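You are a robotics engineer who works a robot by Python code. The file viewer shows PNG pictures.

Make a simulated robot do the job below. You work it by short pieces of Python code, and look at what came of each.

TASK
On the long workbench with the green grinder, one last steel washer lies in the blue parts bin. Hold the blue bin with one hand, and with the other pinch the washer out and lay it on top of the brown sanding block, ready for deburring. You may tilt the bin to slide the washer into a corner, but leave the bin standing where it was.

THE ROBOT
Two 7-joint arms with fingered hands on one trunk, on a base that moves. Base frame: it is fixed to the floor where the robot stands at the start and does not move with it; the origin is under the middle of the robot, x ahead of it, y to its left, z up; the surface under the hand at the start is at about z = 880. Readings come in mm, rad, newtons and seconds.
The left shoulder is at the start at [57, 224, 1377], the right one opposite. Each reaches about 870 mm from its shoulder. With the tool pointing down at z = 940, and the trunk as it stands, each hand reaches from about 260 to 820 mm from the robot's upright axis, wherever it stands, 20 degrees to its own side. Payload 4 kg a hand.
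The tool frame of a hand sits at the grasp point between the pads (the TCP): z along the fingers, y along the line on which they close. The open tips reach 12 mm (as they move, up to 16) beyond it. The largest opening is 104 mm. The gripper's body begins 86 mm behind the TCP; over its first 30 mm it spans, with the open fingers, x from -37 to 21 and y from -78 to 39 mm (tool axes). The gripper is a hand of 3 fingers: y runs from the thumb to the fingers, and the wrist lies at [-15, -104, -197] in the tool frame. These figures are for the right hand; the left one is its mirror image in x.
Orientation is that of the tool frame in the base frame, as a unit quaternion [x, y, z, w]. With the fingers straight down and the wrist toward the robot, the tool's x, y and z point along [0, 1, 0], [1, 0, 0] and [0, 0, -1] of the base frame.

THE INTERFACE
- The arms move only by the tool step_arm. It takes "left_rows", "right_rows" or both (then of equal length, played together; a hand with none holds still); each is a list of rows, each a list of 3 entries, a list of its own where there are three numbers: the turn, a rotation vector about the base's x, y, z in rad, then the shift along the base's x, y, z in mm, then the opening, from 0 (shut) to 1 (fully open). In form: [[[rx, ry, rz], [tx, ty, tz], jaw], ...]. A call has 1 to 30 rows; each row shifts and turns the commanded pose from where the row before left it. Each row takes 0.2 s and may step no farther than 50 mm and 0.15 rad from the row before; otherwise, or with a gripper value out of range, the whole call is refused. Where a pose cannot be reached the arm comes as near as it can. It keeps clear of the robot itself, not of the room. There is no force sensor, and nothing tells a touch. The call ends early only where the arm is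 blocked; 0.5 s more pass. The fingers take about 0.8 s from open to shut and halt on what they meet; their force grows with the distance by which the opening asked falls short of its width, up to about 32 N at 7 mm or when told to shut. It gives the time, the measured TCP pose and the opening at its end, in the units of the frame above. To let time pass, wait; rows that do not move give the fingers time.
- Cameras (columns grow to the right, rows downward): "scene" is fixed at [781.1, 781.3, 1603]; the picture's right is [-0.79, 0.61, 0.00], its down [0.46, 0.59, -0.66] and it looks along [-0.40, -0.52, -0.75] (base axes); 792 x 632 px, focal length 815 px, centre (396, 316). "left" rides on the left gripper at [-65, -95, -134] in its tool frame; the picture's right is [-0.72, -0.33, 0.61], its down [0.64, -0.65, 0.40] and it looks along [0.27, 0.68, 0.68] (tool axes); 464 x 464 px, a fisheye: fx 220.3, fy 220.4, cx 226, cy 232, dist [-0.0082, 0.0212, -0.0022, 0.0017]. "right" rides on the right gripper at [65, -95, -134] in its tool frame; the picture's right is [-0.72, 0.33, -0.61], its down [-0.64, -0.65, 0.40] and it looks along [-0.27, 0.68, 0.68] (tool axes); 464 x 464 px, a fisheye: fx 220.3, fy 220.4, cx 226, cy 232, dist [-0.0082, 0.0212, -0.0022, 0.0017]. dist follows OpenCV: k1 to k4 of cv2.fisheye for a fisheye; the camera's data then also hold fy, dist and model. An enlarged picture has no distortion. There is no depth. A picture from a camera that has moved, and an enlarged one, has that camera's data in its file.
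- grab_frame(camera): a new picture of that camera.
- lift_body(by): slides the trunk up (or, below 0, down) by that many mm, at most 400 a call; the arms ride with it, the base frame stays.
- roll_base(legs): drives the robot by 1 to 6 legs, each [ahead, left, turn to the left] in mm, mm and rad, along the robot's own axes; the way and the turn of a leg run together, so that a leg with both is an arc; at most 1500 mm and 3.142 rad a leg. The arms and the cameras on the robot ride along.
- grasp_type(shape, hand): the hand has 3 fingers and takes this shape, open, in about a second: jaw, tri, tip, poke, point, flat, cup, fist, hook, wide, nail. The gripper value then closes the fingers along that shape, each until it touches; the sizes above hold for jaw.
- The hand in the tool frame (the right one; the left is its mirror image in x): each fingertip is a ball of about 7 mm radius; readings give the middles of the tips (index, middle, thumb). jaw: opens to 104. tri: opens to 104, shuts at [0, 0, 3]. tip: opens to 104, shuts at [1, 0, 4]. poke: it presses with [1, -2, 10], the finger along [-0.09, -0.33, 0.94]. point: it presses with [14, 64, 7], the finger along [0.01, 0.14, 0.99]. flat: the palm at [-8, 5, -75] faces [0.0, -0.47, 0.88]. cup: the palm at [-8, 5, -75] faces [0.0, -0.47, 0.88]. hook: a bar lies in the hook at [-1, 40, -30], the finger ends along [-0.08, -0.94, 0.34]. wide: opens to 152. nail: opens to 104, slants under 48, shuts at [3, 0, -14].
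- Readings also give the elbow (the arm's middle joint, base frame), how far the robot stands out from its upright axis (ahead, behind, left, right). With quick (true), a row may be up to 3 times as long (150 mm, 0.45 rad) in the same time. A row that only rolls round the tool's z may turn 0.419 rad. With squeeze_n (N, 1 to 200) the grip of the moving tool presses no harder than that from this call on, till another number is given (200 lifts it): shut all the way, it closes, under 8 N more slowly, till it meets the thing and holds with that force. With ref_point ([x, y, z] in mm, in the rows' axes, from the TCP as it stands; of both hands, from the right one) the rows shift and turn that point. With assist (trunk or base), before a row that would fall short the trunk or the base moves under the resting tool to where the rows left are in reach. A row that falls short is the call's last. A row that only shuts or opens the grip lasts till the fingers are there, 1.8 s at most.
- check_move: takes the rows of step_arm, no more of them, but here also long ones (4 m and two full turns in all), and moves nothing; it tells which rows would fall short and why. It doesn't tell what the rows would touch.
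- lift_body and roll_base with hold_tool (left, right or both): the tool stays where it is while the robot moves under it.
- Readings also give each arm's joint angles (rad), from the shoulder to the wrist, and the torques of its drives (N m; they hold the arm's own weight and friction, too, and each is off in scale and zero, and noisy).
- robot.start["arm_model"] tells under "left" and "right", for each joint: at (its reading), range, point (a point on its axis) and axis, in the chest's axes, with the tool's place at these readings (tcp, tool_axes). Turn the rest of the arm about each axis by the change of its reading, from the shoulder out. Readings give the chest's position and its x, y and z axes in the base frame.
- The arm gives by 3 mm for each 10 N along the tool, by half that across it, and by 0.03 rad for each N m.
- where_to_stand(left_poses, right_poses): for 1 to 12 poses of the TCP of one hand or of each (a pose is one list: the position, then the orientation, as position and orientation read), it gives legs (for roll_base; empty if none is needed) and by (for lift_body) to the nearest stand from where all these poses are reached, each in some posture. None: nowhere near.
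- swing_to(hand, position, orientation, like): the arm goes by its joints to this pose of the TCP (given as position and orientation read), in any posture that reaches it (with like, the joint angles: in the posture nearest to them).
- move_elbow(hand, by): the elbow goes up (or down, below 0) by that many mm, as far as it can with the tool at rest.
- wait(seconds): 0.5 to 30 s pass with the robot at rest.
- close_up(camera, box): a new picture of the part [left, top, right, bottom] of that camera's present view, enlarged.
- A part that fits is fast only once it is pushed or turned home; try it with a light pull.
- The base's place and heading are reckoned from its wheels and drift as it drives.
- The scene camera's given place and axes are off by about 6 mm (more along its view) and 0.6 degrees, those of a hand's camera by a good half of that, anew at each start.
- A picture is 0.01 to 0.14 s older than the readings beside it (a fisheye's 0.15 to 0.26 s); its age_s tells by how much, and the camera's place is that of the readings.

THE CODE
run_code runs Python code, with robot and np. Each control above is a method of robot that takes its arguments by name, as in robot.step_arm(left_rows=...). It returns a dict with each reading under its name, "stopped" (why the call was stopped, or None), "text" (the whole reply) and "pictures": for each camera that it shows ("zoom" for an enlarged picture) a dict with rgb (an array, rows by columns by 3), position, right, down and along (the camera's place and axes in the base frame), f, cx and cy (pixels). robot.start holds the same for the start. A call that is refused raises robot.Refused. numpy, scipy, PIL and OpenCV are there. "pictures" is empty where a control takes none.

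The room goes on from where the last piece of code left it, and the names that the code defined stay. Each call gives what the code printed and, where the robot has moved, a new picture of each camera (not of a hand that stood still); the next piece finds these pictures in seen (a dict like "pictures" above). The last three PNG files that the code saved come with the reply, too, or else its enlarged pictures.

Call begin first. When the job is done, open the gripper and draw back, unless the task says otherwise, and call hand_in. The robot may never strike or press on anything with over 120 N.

Request:
begin()

```text
The code runs in /workdir/runs/start0.
clock: 0.0
left_position: [306.3, 400.0, 1085.8]
left_orientation: [0.707, 0.707, -0.001, 0.0]
left_opening: 103.5
left_shape: jaw
left_fingertips: [[-5.2, 57.9, 2.8], [10.6, 59.0, 4.0], [0.8, -58.4, 1.9]]
left_joint angles: [-0.705, 0.716, 0.583, 2.513, 0.941, -1.257, 0.14]
left_joint torques: [-1.82, 6.84, 4.33, 3.4, 0.0, 0.36, -0.09]
left_elbow: [-110.0, 433.5, 1196.1]
right_position: [609.8, 50.7, 1122.6]
right_orientation: [0.707, 0.707, -0.001, 0.0]
right_opening: 103.5
right_shape: jaw
right_fingertips: [[5.8, 57.5, 2.8], [-10.5, 58.7, 3.6], [0.8, -59.4, 2.6]]
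right_joint angles: [1.312, 0.485, -1.23, 1.597, 0.75, -1.431, 1.389]
right_joint torques: [16.66, 5.57, 7.73, 0.66, -0.51, -0.1, 0.19]
right_elbow: [401.3, -272.2, 1327.5]
trunk travel left (down, up): [-788.0, 152.0]
robot x, y, heading: [1.6, -1.3, -0.005]
stands out: [686.0, 305.0, 510.0, 329.0]
chest position: [1.9, 3.2, 1371.0]
chest axes: [[1.0, 0.0, -0.0017], [0.0, 1.0, -0.0015], [0.0017, 0.0015, 1.0]]
at 0 s; pictures: scene, right, left
```

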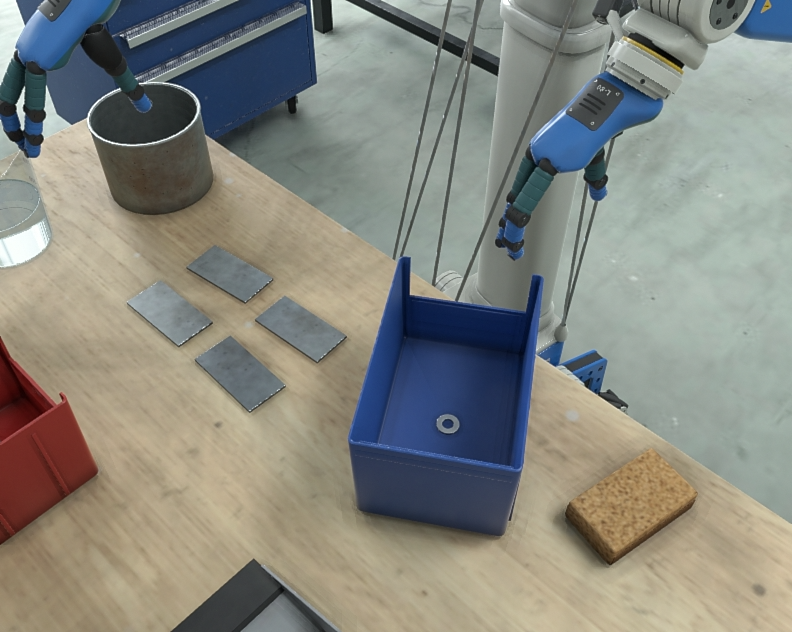

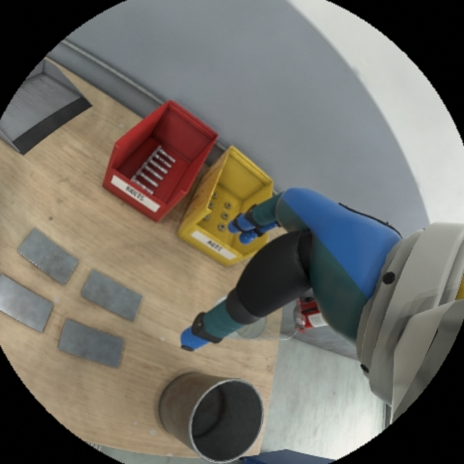

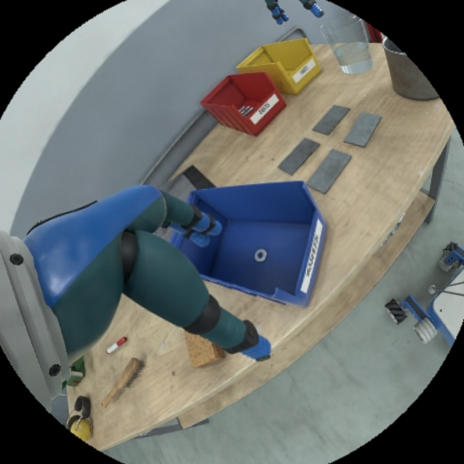

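```python
import numpy as np, cv2
from PIL import Image
print(robot.start.keys())
for k,v in robot.start['pictures'].items():
    print(k, {a:b for a,b in v.items() if a!='rgb'})
print(robot.start['arm_model'])
r=robot.close_up(camera='scene', box=[330,240,570,550])
print(r['text']); print({a:b for a,b in r['pictures']['zoom'].items() if a!='rgb'}, r['pictures']['zoom']['rgb'].shape)
z1=r['pictures']['zoom']
r=robot.close_up(camera='left', box=[160,160,340,340])
z2=r['pictures']['zoom']
r=robot.close_up(camera='scene', box=[550,430,710,580])
z3=r['pictures']['zoom']
```

```text
dict_keys(['stopped', 'text', 'clock', 'left_position', 'left_orientation', 'left_opening', 'left_shape', 'left_fingertips', 'left_joint angles', 'left_joint torques', 'left_elbow', 'right_position', 'right_orientation', 'right_opening', 'right_shape', 'right_fingertips', 'right_joint angles', 'right_joint torques', 'right_elbow', 'trunk travel left (down, up)', 'robot x, y, heading', 'stands out', 'chest position', 'chest axes', 'pictures', 'arm_model'])
scene {'position': array([ 781.1,  781.3, 1603. ]), 'right': array([-0.7913,  0.6114,  0.    ]), 'down': array([ 0.4588,  0.5938, -0.6609]), 'along': array([-0.4041, -0.523 , -0.7504]), 'f': 814.6, 'cx': 396.0, 'cy': 316.0, 'age_s': 0.023}
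right {'position': array([ 513.5,  114.8, 1254.9]), 'right': array([ 0.3255, -0.7189,  0.6141]), 'down': array([-0.6531, -0.6407, -0.4039]), 'along': array([ 0.6838, -0.2695, -0.6781]), 'f': 220.3, 'cx': 226.0, 'cy': 232.0, 'fy': 220.4, 'dist': array([-0.0082,  0.0212, -0.0022,  0.0017]), 'model': 'fisheye', 'age_s': 0.188}
left {'position': array([ 210.6,  335.2, 1219.5]), 'right': array([-0.3275, -0.7205, -0.6112]), 'down': array([-0.6528,  0.6403, -0.4049]), 'along': array([ 0.6831,  0.2664, -0.68  ]), 'f': 220.3, 'cx': 226.0, 'cy': 232.0, 'fy': 220.4, 'dist': array([-0.0082,  0.0212, -0.0022,  0.0017]), 'model': 'fisheye', 'age_s': 0.183}
{'left': {'at': [-0.70476, 0.71611, 0.58224, 2.51293, 0.94073, -1.25646, 0.13875], 'range': [[-1.15192, 2.96706], [-0.40143, 2.56563], [-2.56563, 2.56563], [0.03491, 2.51327], [-2.86234, 2.86234], [-2.00713, 2.00713], [-3.00197, 3.00197]], 'point': [[67.7, 152.9, 1.2], [54.3, 221.4, 6.0], [-2.5, 278.4, -46.4], [-111.6, 428.9, -175.0], [-7.1, 440.2, -156.6], [196.9, 411.4, -86.6], [230.1, 411.5, -130.4]], 'axis': [[0.0005, -0.9549, -0.297], [0.7629, 0.1924, -0.6173], [0.5916, -0.5929, 0.5463], [0.2016, -0.5474, -0.8123], [-0.9376, 0.1322, -0.3217], [-0.1103, -0.9902, -0.0855], [-0.6036, -0.0016, 0.7973]], 'slides': [False, False, False, False, False, False, False], 'tcp': [301.8, 396.7, -283.6], 'tool_axes': [[0.0, 1.0, 0.002], [1.0, 0.0, 0.0023], [0.0023, 0.002, -1.0]]}, 'right': {'at': [1.31266, 0.48538, -1.23046, 1.59785, 0.75084, -1.431, 1.38876], 'range': [[-1.15192, 2.96706], [-0.40143, 2.56563], [-2.56563, 2.56563], [0.03491, 2.51327], [-2.86234, 2.86234], [-2.00713, 2.00713], [-3.00197, 3.00197]], 'point': [[67.7, -157.1, 0.7], [87.7, -222.6, 15.4], [178.9, -246.6, -2.3], [399.5, -273.5, -43.6], [451.5, -180.5, -49.3], [501.0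, 31.4, -49.5], [534.2, 31.4, -93.3]], 'axis': [[-0.0005, -0.9558, 0.2941], [-0.2536, -0.2843, -0.9246], [0.9506, -0.25, -0.1839], [0.1794, -0.0409, 0.9829], [0.2275, 0.9738, -0.001], [0.7841, -0.1826, 0.5931], [0.6035, 0.0013, -0.7974]], 'slides': [False, False, False, False, False, False, False], 'tcp': [605.8, 46.8, -246.5], 'tool_axes': [[0.0005, 1.0, 0.002], [1.0, -0.0005, 0.0021], [0.0021, 0.002, -1.0]]}}
2.04 times; it has an f, cx and cy of its own
{'position': array([ 781.1,  781.3, 1603. ]), 'right': array([-0.7913,  0.6114,  0.    ]), 'down': array([ 0.4588,  0.5938, -0.6609]), 'along': array([-0.4041, -0.523 , -0.7504]), 'f': 1660.7, 'cx': 285.9, 'cy': 154.9, 'age_s': 0.023} (632, 792, 3)
at 0 s; pictures: 002_zoom.png, 003_zoom.png, 004_zoom.png
```

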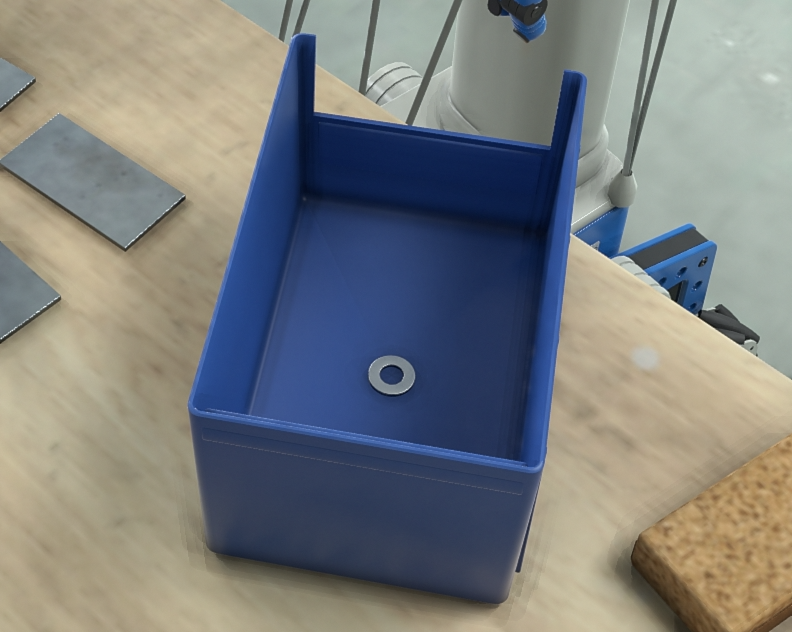

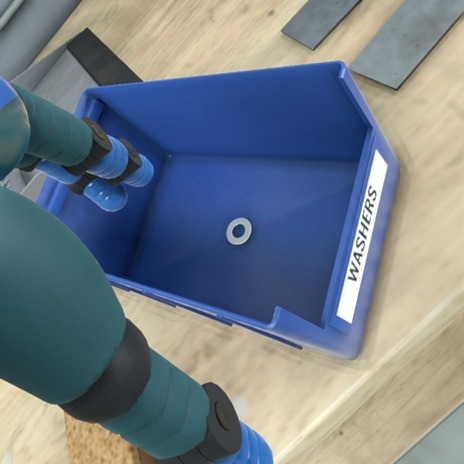

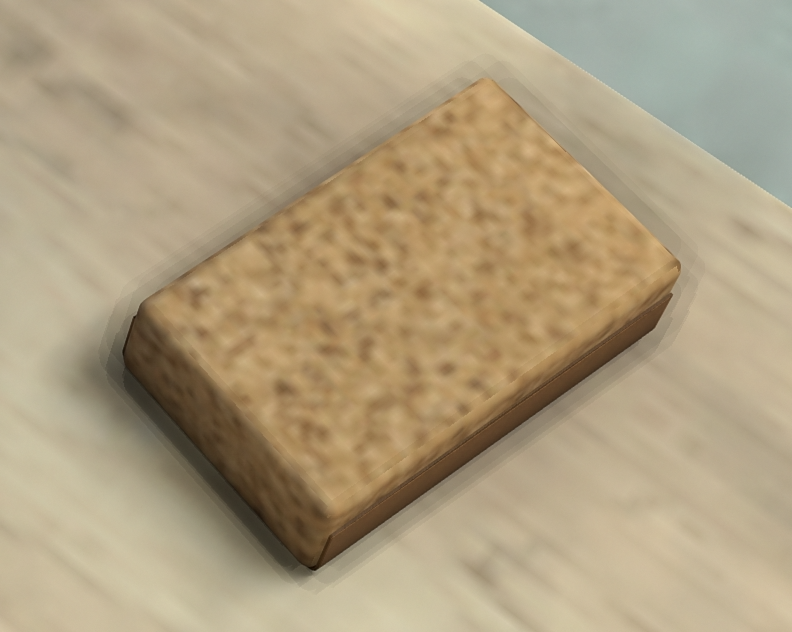

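```python
from scipy.spatial.transform import Rotation as Rot
np.set_printoptions(precision=1, suppress=True, linewidth=160)
def ray(c,u,v):
    if c.get('model')=='fisheye':
        K=np.array([[c['f'],0,c['cx']],[0,c['fy'],c['cy']],[0,0,1.]])
        p=cv2.fisheye.undistortPoints(np.array([[[u,v]]],float),K,np.array(c['dist'],float))[0,0]
        x,y=p
    else:
        x=(u-c['cx'])/c['f']; y=(v-c['cy'])/c['f']
    d=x*np.array(c['right'])+y*np.array(c['down'])+np.array(c['along'])
    return np.array(c['position'],float), d/np.linalg.norm(d)
def onz(c,u,v,z):
    o,d=ray(c,u,v); return o+d*(z-o[2])/d[2]
def tri(*obs):
    A=np.zeros((3,3)); b=np.zeros(3); rs=[]
    for c,u,v in obs:
        o,d=ray(c,u,v); M=np.eye(3)-np.outer(d,d); A+=M; b+=M@o; rs.append((o,M))
    p=np.linalg.solve(A,b)
    return p,[round(float(np.linalg.norm(M@(p-o))),1) for o,M in rs]
def proj(c,p):
    d=np.array(p,float)-np.array(c['position'])
    x,y,z=d@c['right'],d@c['down'],d@c['along']
    if c.get('model')=='fisheye':
        r=np.hypot(x,y); th=np.arctan2(r,z); k=c['dist']
        td=th*(1+k[0]*th**2+k[1]*th**4+k[2]*th**6+k[3]*th**8)
        return np.array([c['cx']+c['f']*td*x/r,c['cy']+c['fy']*td*y/r])
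    return np.array([c['cx']+c['f']*x/z,c['cy']+c['f']*y/z])
print({a:b for a,b in z2.items() if a!='rgb'})
print('washer',tri((z1,391.5,375),(z2,239,231)))
print('front right top (robot right)',tri((z1,303,36),(z2,343,64)))
print('front left top',tri((z1,575,73),(z2,276,309)))
print('back right top',tri((z1,192,408),(z2,87,91)))
print('inner floor front right',tri((z1,304,198),(z2,360,163)))
for z in (880,):
    print('bottom corners',onz(z1,209,550,z),onz(z1,506,603,z))
    print('block bottom',onz(z3,124,360,z),onz(z3,316,571,z),onz(z3,657,328,z))
    print('table edge',onz(robot.start['pictures']['scene'],792,522,z),onz(robot.start['pictures']['scene'],215,138,z))
for z in (905,910):
    print('block top',[onz(z3,u,v,z) for u,v in [(142,303),(487,78),(681,264),(332,519)]])
for z in (990,1000,1010):
    print('bin top',[onz(z1,u,v,z) for u,v in [(192,408),(303,36),(575,73),(543,467)]])
```

```text
{'position': array([ 210.6,  335.2, 1219.5]), 'right': array([-0.3, -0.7, -0.6]), 'down': array([-0.7,  0.6, -0.4]), 'along': array([ 0.7,  0.3, -0.7]), 'f': 479.4, 'cx': 162.7, 'cy': 179.4, 'age_s': 0.183}
washer (array([442. , 428.7, 878.6]), [2.4, 2.4])
front right top (robot right) (array([ 400.1,  296.8, 1000.9]), [4.7, 4.7])
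front left top (array([309. , 402.4, 999.3]), [4.7, 4.7])
back right top (array([ 576.8,  449.1, 1000.6]), [1.7, 1.7])
inner floor front right (array([411.7, 317.9, 894.9]), [1.2, 1.2])
bottom corners [575.3 454.7 880. ] [481.2 562.  880. ]
block bottom [419.4 582.8 880. ] [422.6 644.9 880. ] [315.5 652.8 880. ]
table edge [251.  721.7 880. ] [ 389.1 -159.6  880. ]
block top [array([418.5, 582.2, 905. ]), array([311. , 590.4, 905. ]), array([314.4, 650.2, 905. ]), array([423.5, 643.7, 905. ])]
block top [array([421.1, 583.6, 910. ]), array([314.4, 591.8, 910. ]), array([317.7, 651.2, 910. ]), array([426. , 644.7, 910. ])]
bin top [array([572.6, 444.9, 990. ]), array([393. , 293.7, 990. ]), array([299. , 400.5, 990. ]), array([472.4, 559.3, 990. ])]
bin top [array([ 576. ,  450.4, 1000. ]), array([ 399.4,  301.7, 1000. ]), array([ 306.9,  406.8, 1000. ]), array([ 477.5,  562.9, 1000. ])]
bin top [array([ 579.4,  455.9, 1010. ]), array([ 405.7,  309.6, 1010. ]), array([ 314.8,  413. , 1010. ]), array([ 482.5,  566.5, 1010. ])]
at 0 s; pictures: none, as the robot has not moved
```

```python
def Rdown(h):
    h=np.radians(h); y=np.array([np.cos(h),np.sin(h),0]); z=np.array([0,0,-1.]); x=np.cross(y,z)
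    return Rot.from_matrix(np.c_[x,y,z])
def pose(p,R): return [float(a) for a in p]+[float(a) for a in R.as_quat()]
print(Rdown(0).as_quat().round(3).tolist())
L=[pose([442,429,885],Rdown(41)),pose([442,429,1050],Rdown(41)),pose([369,617,910],Rdown(41)),pose([369,617,1050],Rdown(41))]
Rr=[pose([548,427,980],Rdown(131)),pose([548,427,1060],Rdown(131))]
try:
    r=robot.where_to_stand(left_poses=L,right_poses=Rr); print(r['text'])
except Exception as e: print(e)
a=robot.close_up(camera='scene', box=[470,0,792,270])['pictures']['zoom']
b=robot.close_up(camera='left', box=[300,180,464,400])['pictures']['zoom']
c=robot.close_up(camera='scene', box=[400,240,660,440])['pictures']['zoom']
```

```text
[0.707, 0.707, 0.0, 0.0]
legs: [[0.0, 300.0, 0.0], [0.0, 0.0, 0.524]]
by: -100.0
at 0 s; pictures: scene, 006_zoom.png, 007_zoom.png, 008_zoom.png
```

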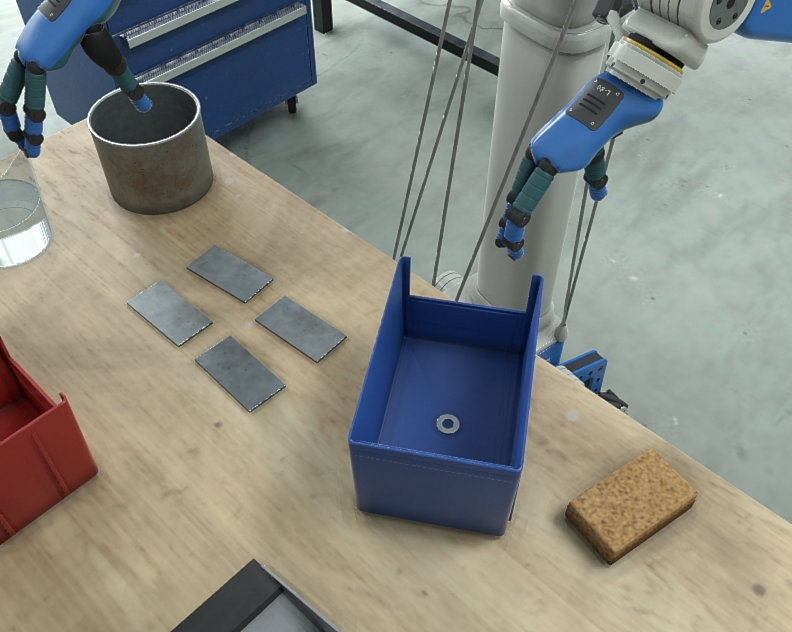

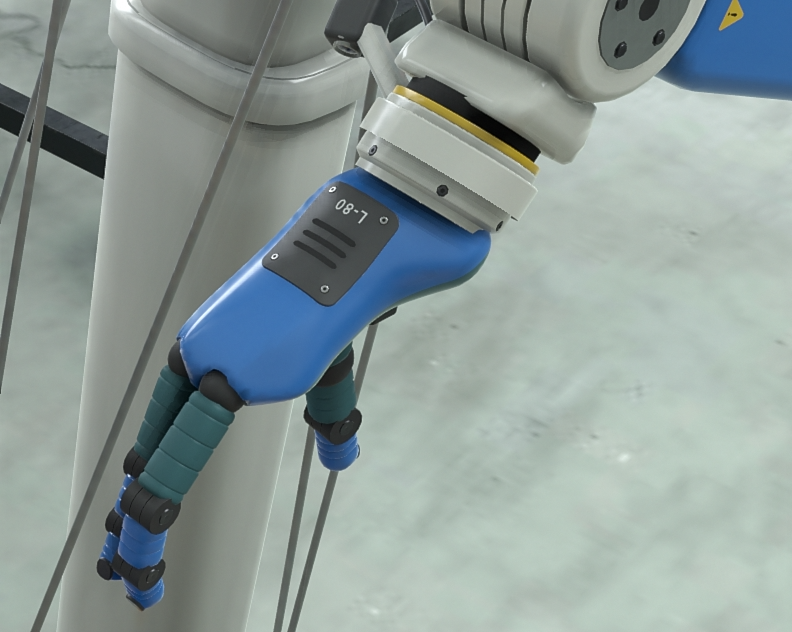

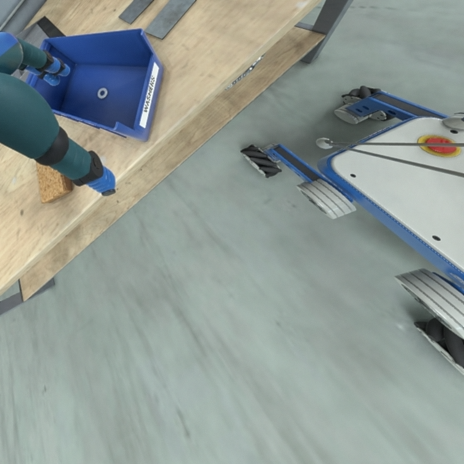

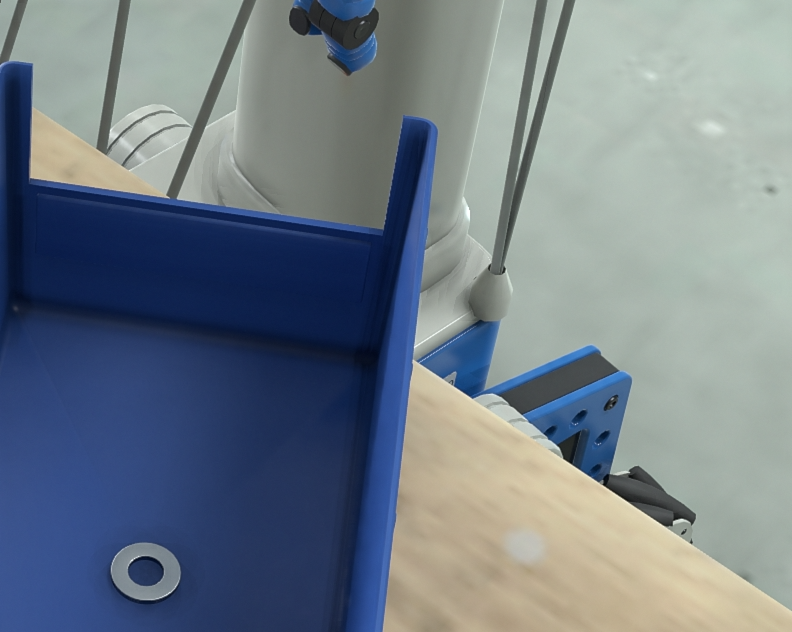

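```python
print('FL wheel',onz(b,241,152,50),onz(b,261,160,50),onz(b,268,177,50))
print('FR wheel',onz(b,345,96,50),onz(b,360,92,50))
print('RL wheel',onz(b,425,325,50))
print('leg foot right',onz(b,308,62,0), 'leg left', onz(b,22,300,200))
for z in (150,200,250,300):
    print('shelf edge',z,onz(b,326,33,z),onz(b,22,300,z))
print('top edge', onz(b,322,3,850),onz(b,0,295,850))
S=robot.start['pictures']['scene']
print('can',onz(S,160,190,880),onz(S,143,113,990))
print('glass',onz(S,12,240,880))
```

```text
FL wheel [292.6 235.9  50. ] [237.6 201.8  50. ] [181.6 231.   50. ]
FR wheel [ 291.1 -183.7   50. ] [ 280.4 -222.    50. ]
RL wheel [-201.   219.2   50. ]
leg foot right [ 465.5 -258.2    0. ] leg left [ 173.  1611.2  200. ]
shelf edge 150 [ 488.  -315.4  150. ] [ 171.2 1673.8  150. ]
shelf edge 200 [ 475. -285.  200.] [ 173.  1611.2  200. ]
shelf edge 250 [ 462.  -254.6  250. ] [ 174.8 1548.6  250. ]
shelf edge 300 [ 449.1 -224.2  300. ] [ 176.7 1486.1  300. ]
top edge [343.3  72.8 850. ] [218.6 867.8 850. ]
can [ 506.9 -102.1  880. ] [ 495.7 -119.7  990. ]
glass [ 703.5 -128.4  880. ]
at 0 s; pictures: none, as the robot has not moved
```

```python
from scipy.optimize import least_squares
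AM=robot.start['arm_model']
def fk(side,q):
    m=AM[side]; R=np.eye(3); t=np.zeros(3); pts=[]
    for i in range(7):
        p=np.array(m['point'][i]); a=np.array(m['axis'][i]); a=a/np.linalg.norm(a)
        pts.append(R@p+t)
        Ri=Rot.from_rotvec(a*(q[i]-m['at'][i])).as_matrix()
        t=R@(p-Ri@p)+t; R=R@Ri
    return R@np.array(m['tcp'])+t, R@np.array(m['tool_axes']).T, pts
def ik(side,p,R,stand,q0=None,w=3.0):
    x,y,h,z=stand; Rb=Rot.from_euler('z',h,degrees=True).as_matrix()
    pc=Rb.T@(np.array(p,float)-[x,y,z]); Rc=Rb.T@R.as_matrix()
    rg=np.array(AM[side]['range']); mid=rg.mean(1); half=(rg[:,1]-rg[:,0])/2
    def f(q):
        a,b_,_=fk(side,q)
        return np.r_[a-pc,300*Rot.from_matrix(b_@Rc.T).as_rotvec(),w*((q-mid)/half)**3]
    q0=np.clip(AM[side]['at'] if q0 is None else q0,rg[:,0]+1e-3,rg[:,1]-1e-3)
    s=least_squares(f,q0,bounds=(rg[:,0],rg[:,1]))
    a,b_,pts=fk(side,s.x)
    return s.x, np.linalg.norm(f(s.x)[:6]), np.minimum(s.x-rg[:,0],rg[:,1]-s.x).min(), [Rb@u+[x,y,z] for u in pts]
for stand in [(-50,280,30,1371),(-50,280,30,1300),(-60,220,30,1320),(-80,300,25,1320),(-60,200,35,1320)]:
    print(stand)
    for side,p,h in [('left',[442,429,885],41),('left',[442,429,885],26),('left',[442,429,1060],26),('left',[369,617,910],26),('right',[548,427,980],131),('right',[548,427,1060],131)]:
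        q,e,mg,pts=ik(side,p,Rdown(h),stand)
        print('  ',side,p,h,q.round(2).tolist(),round(e,1),round(mg,2),pts[3])
```

```text
(-50, 280, 30, 1371)
   left [442, 429, 885] 41 [0.86, 0.06, -1.37, 1.27, 0.2, -1.42, 1.7] 0.0 0.46 [ 136.   594.3 1163.7]
   left [442, 429, 885] 26 [0.81, 0.14, -1.33, 1.36, 0.16, -1.28, 1.45] 0.0 0.54 [ 117.8  615.8 1154.9]
   left [442, 429, 1060] 26 [1.47, 0.34, -1.58, 1.74, 0.77, -1.37, 1.8] 0.0 0.64 [ 197.5  666.8 1355.5]
   left [369, 617, 910] 26 [0.57, 0.63, -1.04, 1.75, 0.22, -1.17, 1.15] 0.0 0.76 [ -12.8  732.5 1156. ]
   right [548, 427, 980] 131 [0.87, 0.7, -0.88, 1.07, 1.77, -1.31, -1.47] 0.0 0.7 [ 423.3  117.7 1237.3]
   right [548, 427, 1060] 131 [0.97, 0.83, -0.91, 1.23, 1.87, -1.35, -1.34] 0.0 0.66 [ 439.8   98.7 1280.5]
(-50, 280, 30, 1300)
   left [442, 429, 885] 41 [1.17, 0.16, -1.54, 1.47, 0.53, -1.49, 1.9] 0.0 0.52 [ 182.5  627.6 1175.8]
   left [442, 429, 885] 26 [1.06, 0.24, -1.45, 1.55, 0.4, -1.38, 1.6] 0.0 0.63 [ 156.8  650.6 1151.3]
   left [442, 429, 1060] 26 [1.69, 0.41, -1.6, 1.81, 0.98, -1.34, 1.83] 0.0 0.67 [ 198.1  664.6 1362.2]
   left [369, 617, 910] 26 [0.84, 0.79, -1.23, 1.92, 0.41, -1.24, 1.35] 0.0 0.59 [  18.7  779.1 1163.3]
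   right [548, 427, 980] 131 [0.96, 0.81, -0.91, 1.22, 1.86, -1.34, -1.35] 0.0 0.66 [ 438.2  100.2 1204.5]
   right [548, 427, 1060] 131 [1.08, 0.91, -0.93, 1.31, 1.96, -1.4, -1.25] 0.0 0.61 [ 449.5   91.  1249.4]
(-60, 220, 30, 1320)
   left [442, 429, 885] 41 [1.02, 0.26, -1.41, 1.44, 0.39, -1.43, 1.72] 0.0 0.58 [ 137.1  596.  1161.8]
   left [442, 429, 885] 26 [0.93, 0.32, -1.32, 1.51, 0.32, -1.29, 1.43] 0.0 0.72 [ 111.6  612.7 1144.3]
   left [442, 429, 1060] 26 [1.54, 0.53, -1.54, 1.8, 0.88, -1.31, 1.69] 0.0 0.7 [ 162.2  648.7 1345. ]
   left [369, 617, 910] 26 [0.74, 0.82, -1.1, 1.78, 0.44, -1.1, 1.17] 0.0 0.73 [ -16.3  720.1 1169.4]
   right [548, 427, 980] 131 [1.04, 0.59, -0.9, 0.93, 1.78, -1.36, -1.42] 0.0 0.65 [ 422.7  113.7 1215.1]
   right [548, 427, 1060] 131 [1.14, 0.7, -0.94, 1.06, 1.88, -1.41, -1.3] 0.0 0.6 [ 438.    98.9 1257.7]
(-80, 300, 25, 1320)
   left [442, 429, 885] 41 [1.1, 0.14, -1.48, 1.34, 0.47, -1.47, 1.86] 0.0 0.53 [ 172.2  620.8 1174.7]
   left [442, 429, 885] 26 [1.0, 0.21, -1.39, 1.43, 0.36, -1.35, 1.58] 0.0 0.61 [ 150.1  644.6 1154.7]
   left [442, 429, 1060] 26 [1.63, 0.4, -1.6, 1.73, 0.95, -1.35, 1.83] 0.0 0.66 [ 200.5  666.7 1360.1]
   left [369, 617, 910] 26 [0.77, 0.76, -1.19, 1.86, 0.36, -1.25, 1.37] 0.0 0.65 [  23.7  784.7 1165.8]
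   right [548, 427, 980] 131 [1.04, 0.63, -0.93, 0.91, 1.84, -1.42, -1.54] 0.0 0.59 [ 394.3  141.8 1221. ]
   right [548, 427, 1060] 131 [1.15, 0.74, -0.97, 1.04, 1.94, -1.46, -1.42] 0.0 0.55 [ 406.9  125.  1264. ]
(-60, 200, 35, 1320)
   left [442, 429, 885] 41 [1.03, 0.19, -1.4, 1.37, 0.39, -1.37, 1.64] 0.0 0.59 [ 116.1  573.6 1162.1]
   left [442, 429, 885] 26 [0.96, 0.26, -1.33, 1.43, 0.35, -1.22, 1.36] 0.0 0.66 [  93.8  590.6 1148.8]
   left [442, 429, 1060] 26 [1.53, 0.46, -1.52, 1.72, 0.87, -1.27, 1.59] 0.0 0.73 [ 136.9  631.6 1336.6]
   left [369, 617, 910] 26 [0.79, 0.73, -1.11, 1.68, 0.48, -1.06, 1.06] 0.0 0.84 [ -29.1  691.2 1165.7]
   right [548, 427, 980] 131 [0.98, 0.68, -0.86, 1.0, 1.78, -1.34, -1.38] 0.0 0.67 [ 435.   103.5 1212.2]
   right [548, 427, 1060] 131 [1.09, 0.79, -0.9, 1.12, 1.88, -1.38, -1.26] 0.0 0.62 [ 450.3   90.3 1255.6]
at 0 s; pictures: none, as the robot has not moved
```

```python
r=robot.roll_base(legs=[[-50,280,0],[0,0,0.524]])
print(r['text'])
```

```text
clock: 4.1
left_position: [24.2, 778.7, 1086.2]
left_orientation: [0.507, 0.862, 0.0, 0.0]
left_opening: 103.5
left_shape: jaw
left_fingertips: [[-5.2, 57.9, 2.8], [10.6, 59.0, 4.0], [0.8, -58.4, 1.9]]
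left_joint angles: [-0.705, 0.716, 0.583, 2.512, 0.942, -1.257, 0.138]
left_joint torques: [-1.85, 7.39, 4.53, 2.97, 0.08, 0.42, -0.13]
left_elbow: [-355.0, 606.7, 1194.6]
right_position: [459.7, 622.1, 1121.4]
right_orientation: [0.507, 0.862, -0.001, -0.001]
right_opening: 103.5
right_shape: jaw
right_fingertips: [[5.8, 57.5, 2.8], [-10.5, 58.7, 3.6], [0.8, -59.4, 2.6]]
right_joint angles: [1.312, 0.483, -1.23, 1.595, 0.752, -1.433, 1.388]
right_joint torques: [16.68, 4.86, 7.38, 0.63, -0.52, -0.16, 0.22]
right_elbow: [433.4, 241.1, 1328.6]
trunk travel left (down, up): [-788.0, 152.0]
robot x, y, heading: [-49.6, 284.6, 0.507]
stands out: [686.0, 331.0, 507.0, 332.0]
chest position: [-46.5, 282.3, 1372.1]
chest axes: [[0.8735, 0.4869, -0.0022], [-0.4869, 0.8735, 0.0014], [0.0026, -0.0002, 1.0]]
at 4 s; pictures: scene, right, left
```

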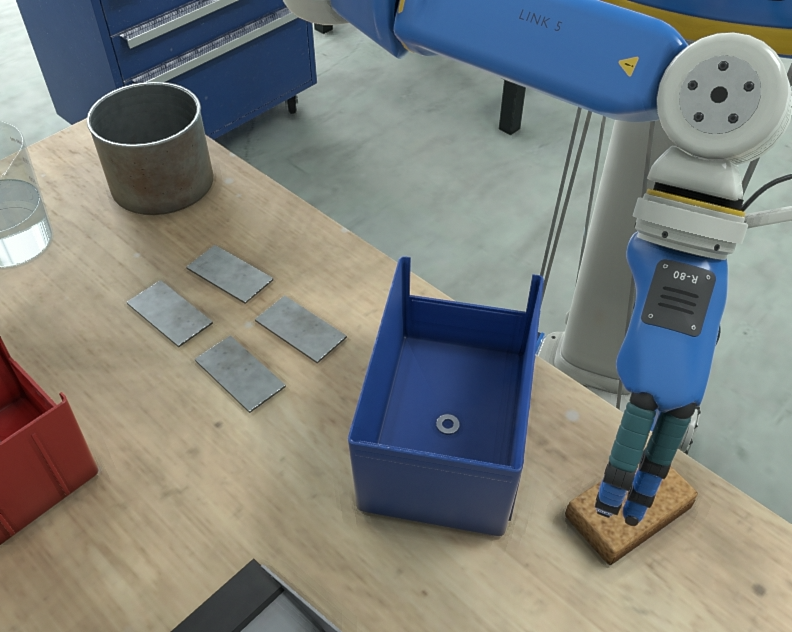

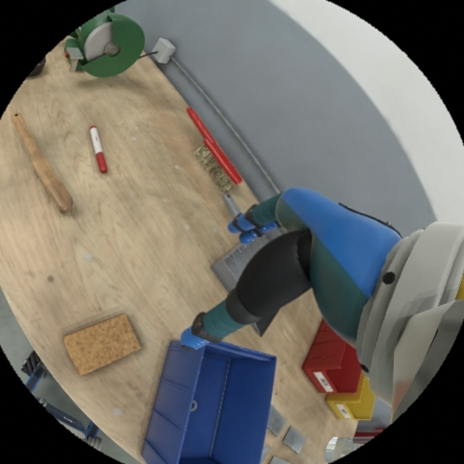

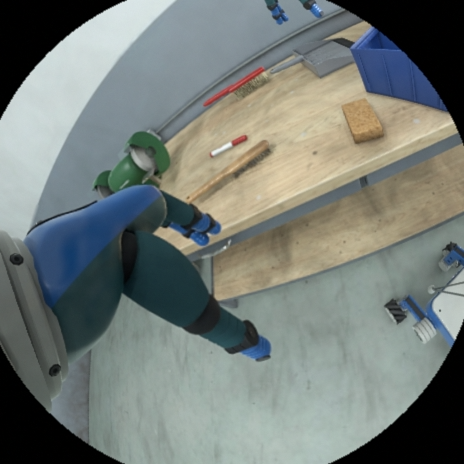

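```python
st=r
def upd(r):
    global st
    if 'left_position' in r: st=r
    return r
def cur(side): return np.array(st[side+'_position'],float), Rot.from_quat(st[side+'_orientation'])
def rows_between(p0,R0,p1,R1,jaw,step=30,astep=0.1):
    d=np.array(p1,float)-p0; rv=(R1*R0.inv()).as_rotvec()
    n=int(max(1,np.ceil(np.linalg.norm(d)/step),np.ceil(np.linalg.norm(rv)/astep)))
    return [[(rv/n).tolist(),(d/n).tolist(),float(jaw)] for _ in range(n)]
def brief(side):
    p,R=cur(side); M=R.as_matrix()
    print(side,'p',p,'head',round(np.degrees(np.arctan2(M[1,1],M[0,1])),1),'z',M[:,2].round(3).tolist(),'open',st[side+'_opening'],'tips',st[side+'_fingertips'],'q',st[side+'_joint angles'],'tq',st[side+'_joint torques'],'elbow',st[side+'_elbow'],'stopped',st['stopped'])
def move(side,p,R,jaw,step=30,astep=0.1,**kw):
    p0,R0=cur(side)
    rows=rows_between(p0,R0,p,R0 if R is None else R,jaw,step,astep)
    for i in range(0,len(rows),30):
        r=upd(robot.step_arm(**{side+'_rows':rows[i:i+30]},**kw))
        if r['stopped']: print('STOPPED',r['stopped']); break
    brief(side); return r
def zoom(cam,box): return robot.close_up(camera=cam,box=[int(a) for a in box])['pictures']['zoom']
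rb=zoom('right',[45,290,165,400])
rbin=zoom('right',[130,320,290,464])
lb=zoom('left',[320,70,420,160])
p0,R0=cur('right')
print(robot.check_move(right_rows=rows_between(p0,R0,[560,400,1121],Rdown(131),1.0))['text'])
```

```text
every row is in reach
right fingertips at the last pose, as now bent (base frame): [[516.0, 441.0, 1121.0], [528.0, 453.0, 1120.0], [597.0, 357.0, 1122.0]]
at 4 s; pictures: scene, 012_zoom.png, 013_zoom.png, 014_zoom.png
```

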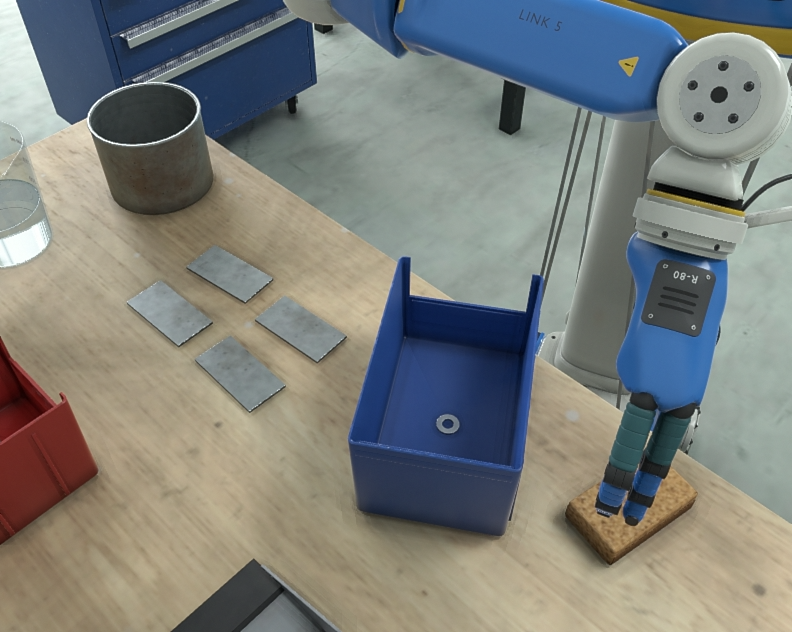

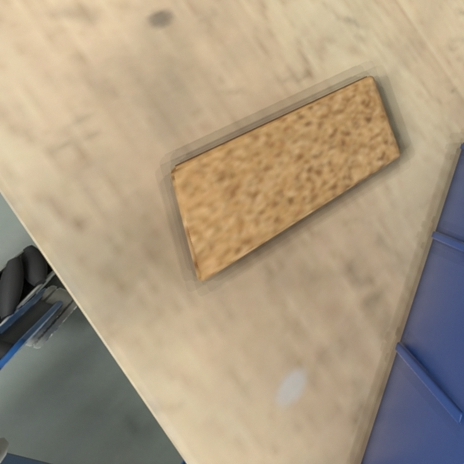

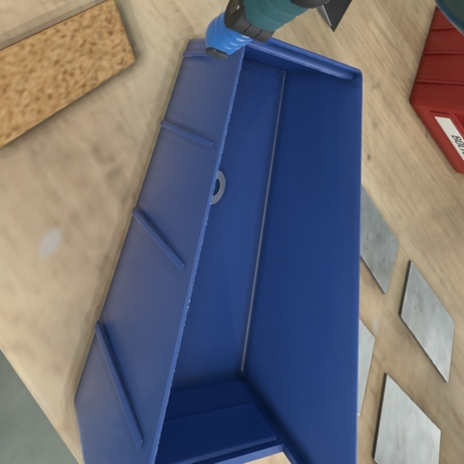

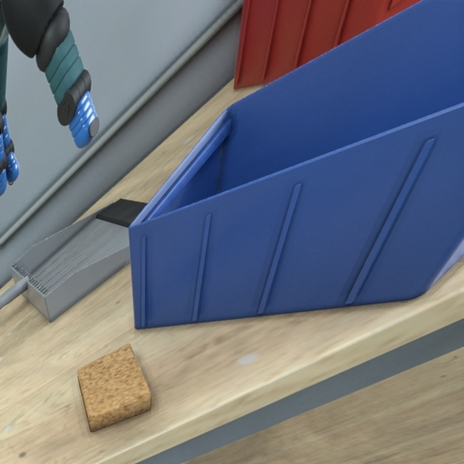

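```python
r=move('right',[545,415,1110],Rdown(131),0.5)
sc=r['pictures'].get('scene'); print(r['pictures'].keys())
rc1=robot.grab_frame(camera='right')['pictures']['right']
rz1=zoom('right',[20,130,300,410])
```

```text
right p [ 541.7  414.5 1113.8] head 131.0 z [0.004, 0.001, -1.0] open 50.4 tips [[6.1, 33.5, 4.2], [-11.4, 32.6, 2.9], [0.1, -33.4, 3.2]] q [1.087, 0.97, -1.037, 1.374, 2.025, -1.314, -1.286] tq [16.16, 8.22, 7.58, -0.13, 0.66, -0.2, 0.12] elbow [447.3, 76.1, 1330.3] stopped None
dict_keys([])
at 9 s; pictures: scene, right, 019_zoom.png
```

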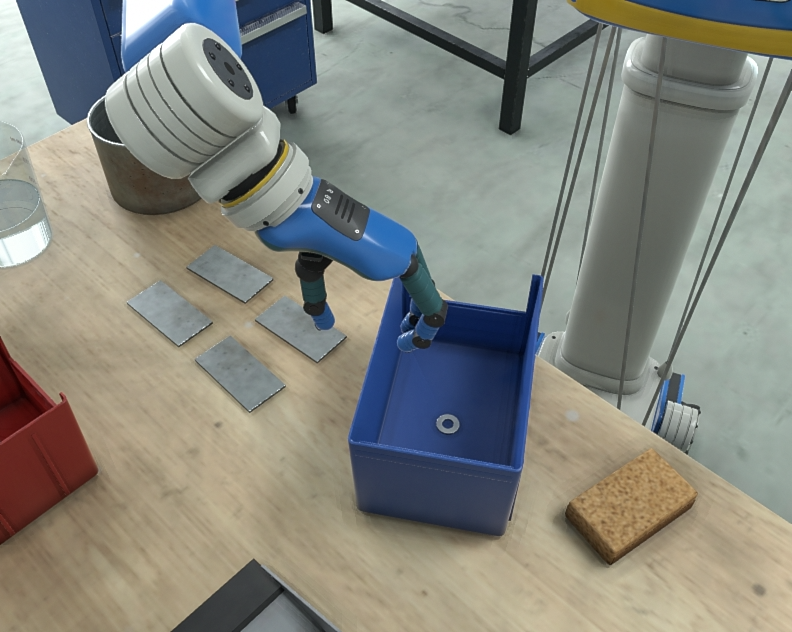

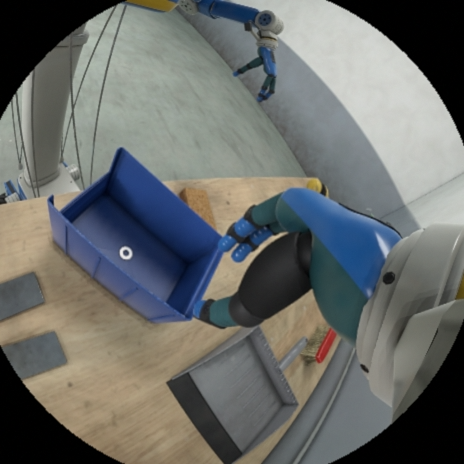

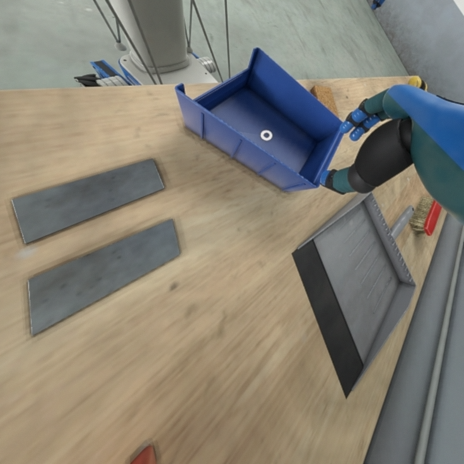

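```python
rz2=zoom('right',[40,150,230,335])
sz2=zoom('scene',[280,230,580,550])
print({a:b for a,b in rz2.items() if a!='rgb'})
```

```text
{'position': array([ 553.9,  300.4, 1247.2]), 'right': array([0.3, 0.7, 0.6]), 'down': array([ 0.9, -0.1, -0.4]), 'along': array([-0.2,  0.7, -0.7]), 'f': 368.8, 'cx': 456.5, 'cy': 202.2, 'age_s': 0.19}
at 9 s; pictures: 021_zoom.png, 022_zoom.png
```

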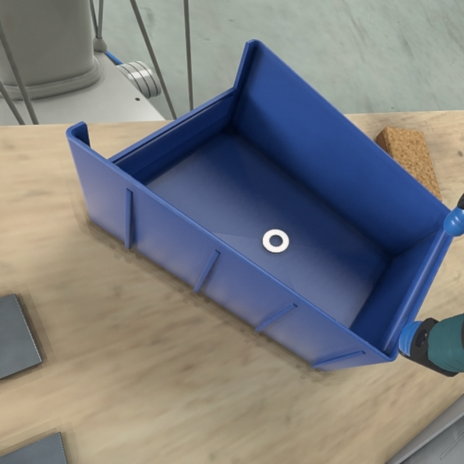

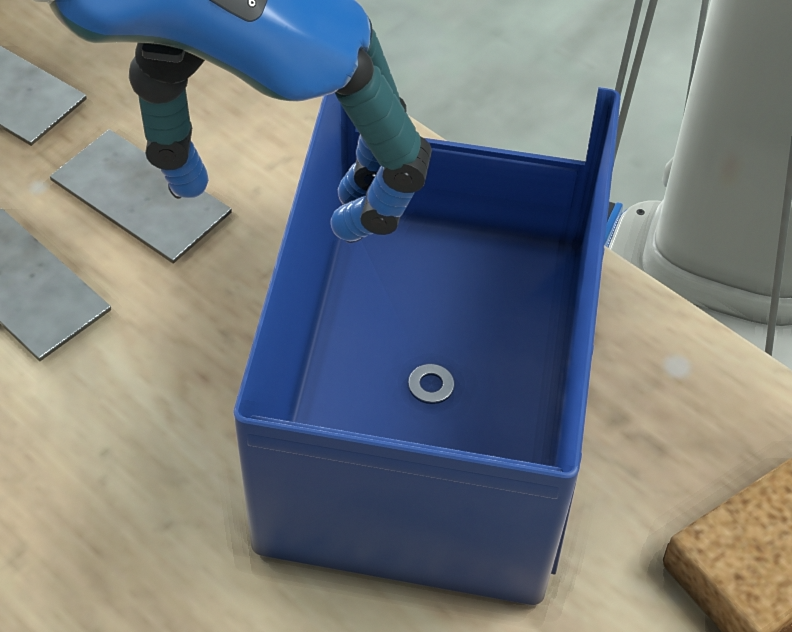

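```python
def tips(side):
    p,R=cur(side); return p+R.apply(np.array(st[side+'_fingertips']))
print('tips',tips('right'))
print('proj scene',[proj(sz2,t) for t in tips('right')])
print('proj right',[proj(rz2,t) for t in tips('right')])
print('washer',tri((sz2,431,383),(rz2,275.5,240.5)), tri((rbin,217,187),(rz2,275.5,240.5)), tri((z2,239,231),(rz2,275.5,240.5)))
print('BR',tri((sz2,237,414),(rz2,393,359)), tri((rbin,360,72),(rz2,393,359)))
print('FR',tri((z1,298,36),(rz2,69,132)))
print('FL',tri((sz2,614,91),(rz2,256,41)))
for z in (995,1000,1005):
    print(z,'rim R', onz(rz2,69,133,z), onz(rz2,215,239,z), onz(rz2,392,359,z),'| rbin', onz(rbin,358,75,z), onz(rbin,357,460,z))
    print('   FL',onz(rz2,256,41,z),'ribs',[onz(rz2,u,v,z-10) for u,v in [(129,191),(217,251),(295,305),(363,352)]])
print('block', tri((z3,487,78),(rb,199,279)), tri((z3,681,264),(rb,174,171)), tri((z3,332,519),(rb,371,77)), tri((z3,142,303),(rb,399,154)))
```

```text
tips [[ 515.1  435.8 1109.5]
 [ 528.9  446.6 1110.9]
 [ 563.5  389.2 1110.6]]
proj scene [array([327. , 167.3]), array([316.2, 196.7]), array([164.8, 152.2])]
proj right [array([455.9, 221.4]), array([480.1, 241.8]), array([414.8, 341.4])]
washer (array([437. , 425.1, 867.1]), [1.4, 1.4]) (array([446.7, 419.2, 887.8]), [2.3, 2.3]) (array([442.1, 423.7, 879.5]), [2.8, 2.8])
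BR (array([575.4, 445. , 992.5]), [2.0, 2.0]) (array([ 577.5,  440.7, 1000.1]), [1.1, 1.1])
FR (array([394.7, 290.9, 988.1]), [0.7, 0.7])
FL (array([299.5, 403.6, 990.4]), [1.6, 1.6])
995 rim R [400.4 291.1 995. ] [471.1 349.2 995. ] [576.7 442.  995. ] | rbin [579.  437.3 995. ] [425.6 297.4 995. ]
   FL [306.3 401.6 995. ] ribs [array([432.1, 313.2, 985. ]), array([475.9, 351. , 985. ]), array([520.9, 389.3, 985. ]), array([565.3, 427.2, 985. ])]
1000 rim R [ 403.4  291.3 1000. ] [ 472.8  348.2 1000. ] [ 576.3  439.2 1000. ] | rbin [ 574.5  441.  1000. ] [ 424.   303.9 1000. ]
   FL [ 311.2  399.6 1000. ] ribs [array([434.4, 312.9, 990. ]), array([477.4, 350.1, 990. ]), array([521.5, 387.6, 990. ]), array([565.1, 424.8, 990. ])]
1005 rim R [ 406.5  291.5 1005. ] [ 474.4  347.2 1005. ] [ 575.8  436.4 1005. ] | rbin [ 570.   444.8 1005. ] [ 422.4  310.4 1005. ]
   FL [ 316.1  397.6 1005. ] ribs [array([436.7, 312.7, 995. ]), array([478.9, 349.1, 995. ]), array([522.2, 385.9, 995. ]), array([564.9, 422.4, 995. ])]
block (array([320. , 586. , 917.3]), [7.7, 7.7]) (array([323.5, 642.3, 914.2]), [10.1, 10.1]) (array([426.9, 634.6, 908.3]), [9.8, 9.8]) (array([422.9, 576.7, 913.2]), [7.6, 7.6])
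at 9 s; pictures: none, as the robot has not moved
```

```python
cal=[]  # (3D, scene px)
def tosc(z,u,v): return np.array([(u-z['cx'])/z['f']*814.6+396,(v-z['cy'])/z['f']*814.6+316])
ax=np.array([np.cos(np.radians(40.5)),np.sin(np.radians(40.5)),0]); lat=np.array([-ax[1],ax[0],0])
BR=np.array([576.5,440.5,1000])
g=BR-39*ax+1.5*lat
print(g)
r=move('right',[g[0],g[1],1025],Rdown(130.5),0.4,step=20)
rz3=zoom('right',[90,200,290,400])
sz3=zoom('scene',[280,300,480,480])
print('tips',tips('right'))
```

```text
[ 545.9  416.3 1000. ]
right p [ 545.6  418.5 1023.4] head 130.5 z [-0.004, 0.0, -1.0] open 40.8 tips [[5.6, 28.0, 3.6], [-11.3, 28.3, 3.9], [0.2, -28.4, 3.2]] q [0.988, 0.857, -1.075, 1.229, 1.972, -1.23, -1.415] tq [15.38, 8.69, 6.52, 0.63, 0.65, -0.17, 0.13] elbow [439.9, 90.4, 1287.3] stopped None
tips [[ 523.1  436.2 1019.9]
 [ 535.8  447.4 1019.6]
 [ 563.9  396.8 1020.1]]
at 10 s; pictures: scene, right, 024_zoom.png, 025_zoom.png
```

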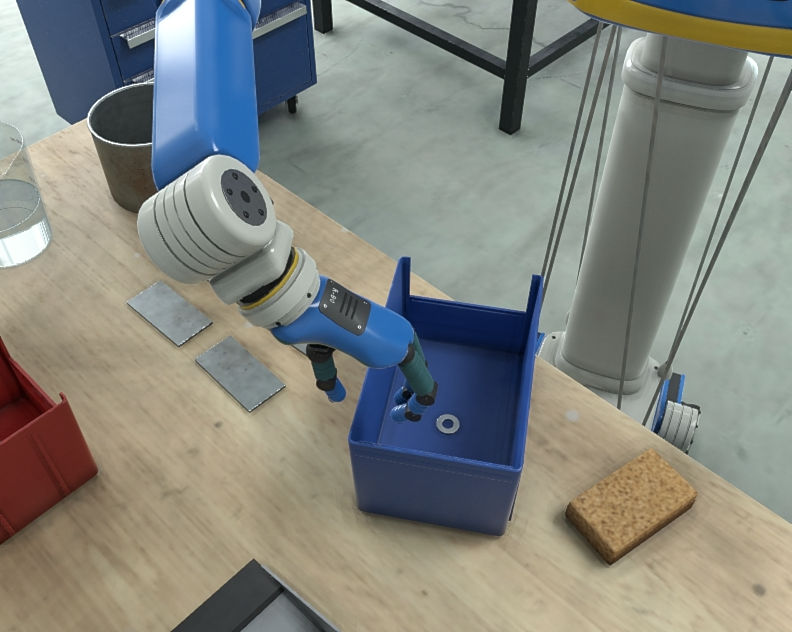

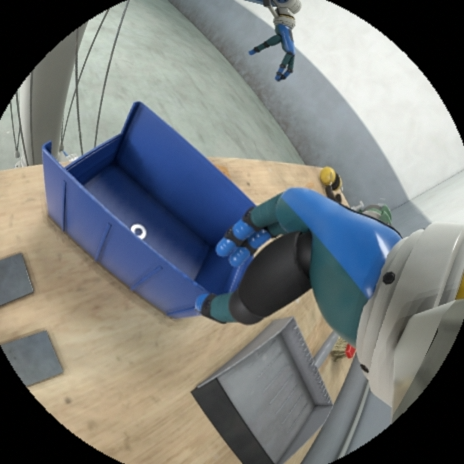

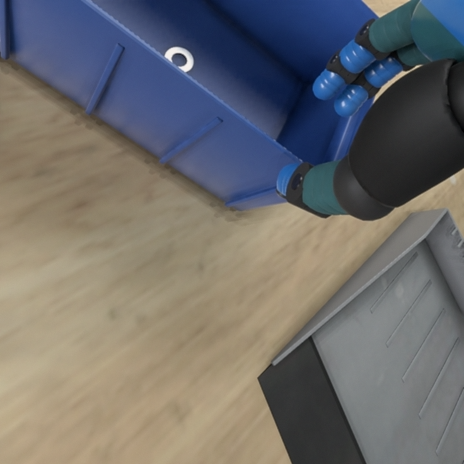

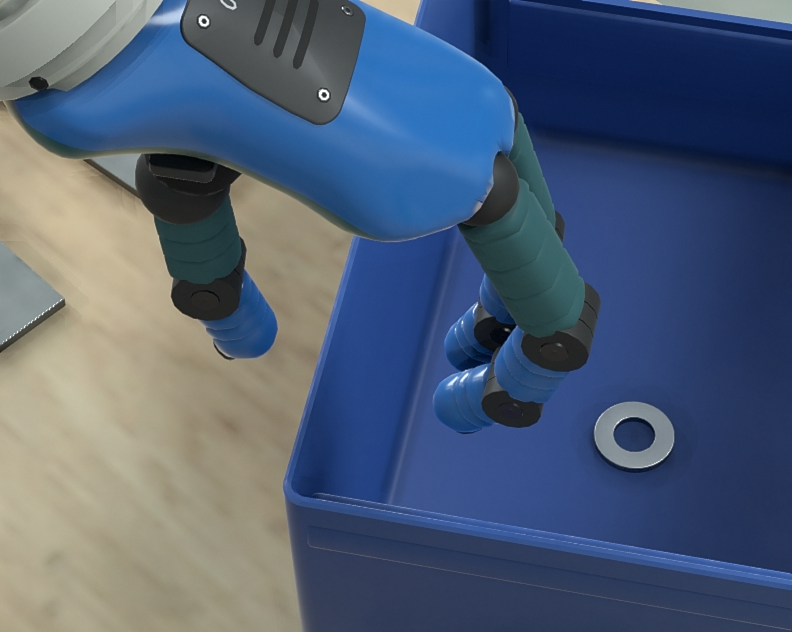

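```python
T=tips('right')
obs=[(470,343),(461,399),(249,330)]
for t,o in zip(T,obs):
    print(t, proj(sz3,t), o, t-onz(sz3,*o,t[2]))
off=np.mean([t-onz(sz3,*o,t[2]) for t,o in zip(T,obs)],0); print('off',off)
p,R=cur('right')
for z in (996,1000,1004):
    w=[onz(sz3,u,v,z)+off for u,v in [(289,487),(320,370),(355,245)]]
    print(z,w,[round((a-p)@lat,1) for a in w],[round((a-p)@ax,1) for a in w])
    w=[onz(rz3,u,v,z) for u,v in [(90,3),(200,87),(290,155)]]
    print('   ',w,[round((a-p)@lat,1) for a in w],[round((a-p)@ax,1) for a in w])
    w=[onz(rz3,u,v,z-10) for u,v in [(120,47),(219,121)]]
    print('   ribs',w,[round((a-p)@lat,1) for a in w],[round((a-p)@ax,1) for a in w])
print(tri((rz3,120,47),(rz2,217,251)),tri((rz3,219,121),(rz2,295,305)),tri((rz3,179,59),(rz2,275.5,240.5)))
```

```text
[ 523.1  436.2 1019.9] [424.9 302. ] (470, 343) [  1.2 -17.    0. ]
[ 535.8  447.4 1019.6] [411.8 356.7] (461, 399) [  1.9 -17.5   0. ]
[ 563.9  396.8 1020.1] [203.3 281.6] (249, 330) [  0.5 -19.5   0. ]
off [  1.2 -18.    0. ]
996 [array([575.3, 428.8, 996. ]), array([548.4, 404.8, 996. ]), array([517.1, 377.6, 996. ])] [np.float64(-11.5), np.float64(-12.2), np.float64(-12.6)] [np.float64(29.3), np.float64(-6.8), np.float64(-48.2)]
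    [array([461.4, 339.5, 996. ]), array([506.8, 378. , 996. ]), array([550.9, 415.9, 996. ])] [np.float64(-5.4), np.float64(-5.6), np.float64(-5.4)] [np.float64(-115.3), np.float64(-55.8), np.float64(2.4)]
   ribs [array([478.8, 350.2, 986. ]), array([523.1, 387.7, 986. ])] [np.float64(-8.5), np.float64(-8.8)] [np.float64(-95.2), np.float64(-37.1)]
1000 [array([ 576.7,  431. , 1000. ]), array([ 549.9,  407.1, 1000. ]), array([ 518.9,  380.1, 1000. ])] [np.float64(-10.7), np.float64(-11.5), np.float64(-11.8)] [np.float64(31.8), np.float64(-4.1), np.float64(-45.2)]
    [array([ 463.8,  338.6, 1000. ]), array([ 508. ,  376.2, 1000. ]), array([ 551.1,  413.1, 1000. ])] [np.float64(-7.6), np.float64(-7.8), np.float64(-7.7)] [np.float64(-114.1), np.float64(-56.1), np.float64(0.7)]
   ribs [array([480.6, 349.1, 990. ]), array([523.9, 385.7, 990. ])] [np.float64(-10.6), np.float64(-10.8)] [np.float64(-94.5), np.float64(-37.8)]
1004 [array([ 578.1,  433.2, 1004. ]), array([ 551.4,  409.5, 1004. ]), array([ 520.6,  382.7, 1004. ])] [np.float64(-9.9), np.float64(-10.7), np.float64(-11.0)] [np.float64(34.2), np.float64(-1.4), np.float64(-42.3)]
    [array([ 466.2,  337.7, 1004. ]), array([ 509.3,  374.3, 1004. ]), array([ 551.3,  410.3, 1004. ])] [np.float64(-9.9), np.float64(-10.0), np.float64(-9.9)] [np.float64(-112.8), np.float64(-56.3), np.float64(-1.0)]
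   ribs [array([482.5, 348. , 994. ]), array([524.7, 383.8, 994. ])] [np.float64(-12.6), np.float64(-12.8)] [np.float64(-93.8), np.float64(-38.5)]
(array([472.1, 353.8, 972. ]), [0.3, 0.3]) (array([520.1, 393.3, 974. ]), [0.6, 0.6]) (array([441.7, 421.7, 877.1]), [0.3, 0.3])
at 10 s; pictures: none, as the robot has not moved
```

```python
p,R=cur('right')
g=p-8*lat-5*ax; g[2]=985
r=move('right',g,Rdown(130.5),0.4,step=12)
rz4=zoom('right',[150,220,270,340])
sz4=zoom('scene',[300,370,440,490])
print('tips',tips('right'))
```

```text
right p [546.5 408.5 985.2] head 130.5 z [-0.004, 0.0, -1.0] open 40.8 tips [[5.6, 28.0, 3.6], [-11.3, 28.3, 3.9], [0.2, -28.4, 3.2]] q [0.934, 0.82, -1.075, 1.161, 1.955, -1.21, -1.491] tq [16.1, 8.45, 6.35, 1.18, 0.61, -0.21, 0.24] elbow [432.8, 95.5, 1268.7] stopped None
tips [[524.  426.2 981.7]
 [536.7 437.4 981.4]
 [564.8 386.8 981.9]]
at 12 s; pictures: scene, right, 028_zoom.png, 029_zoom.png
```

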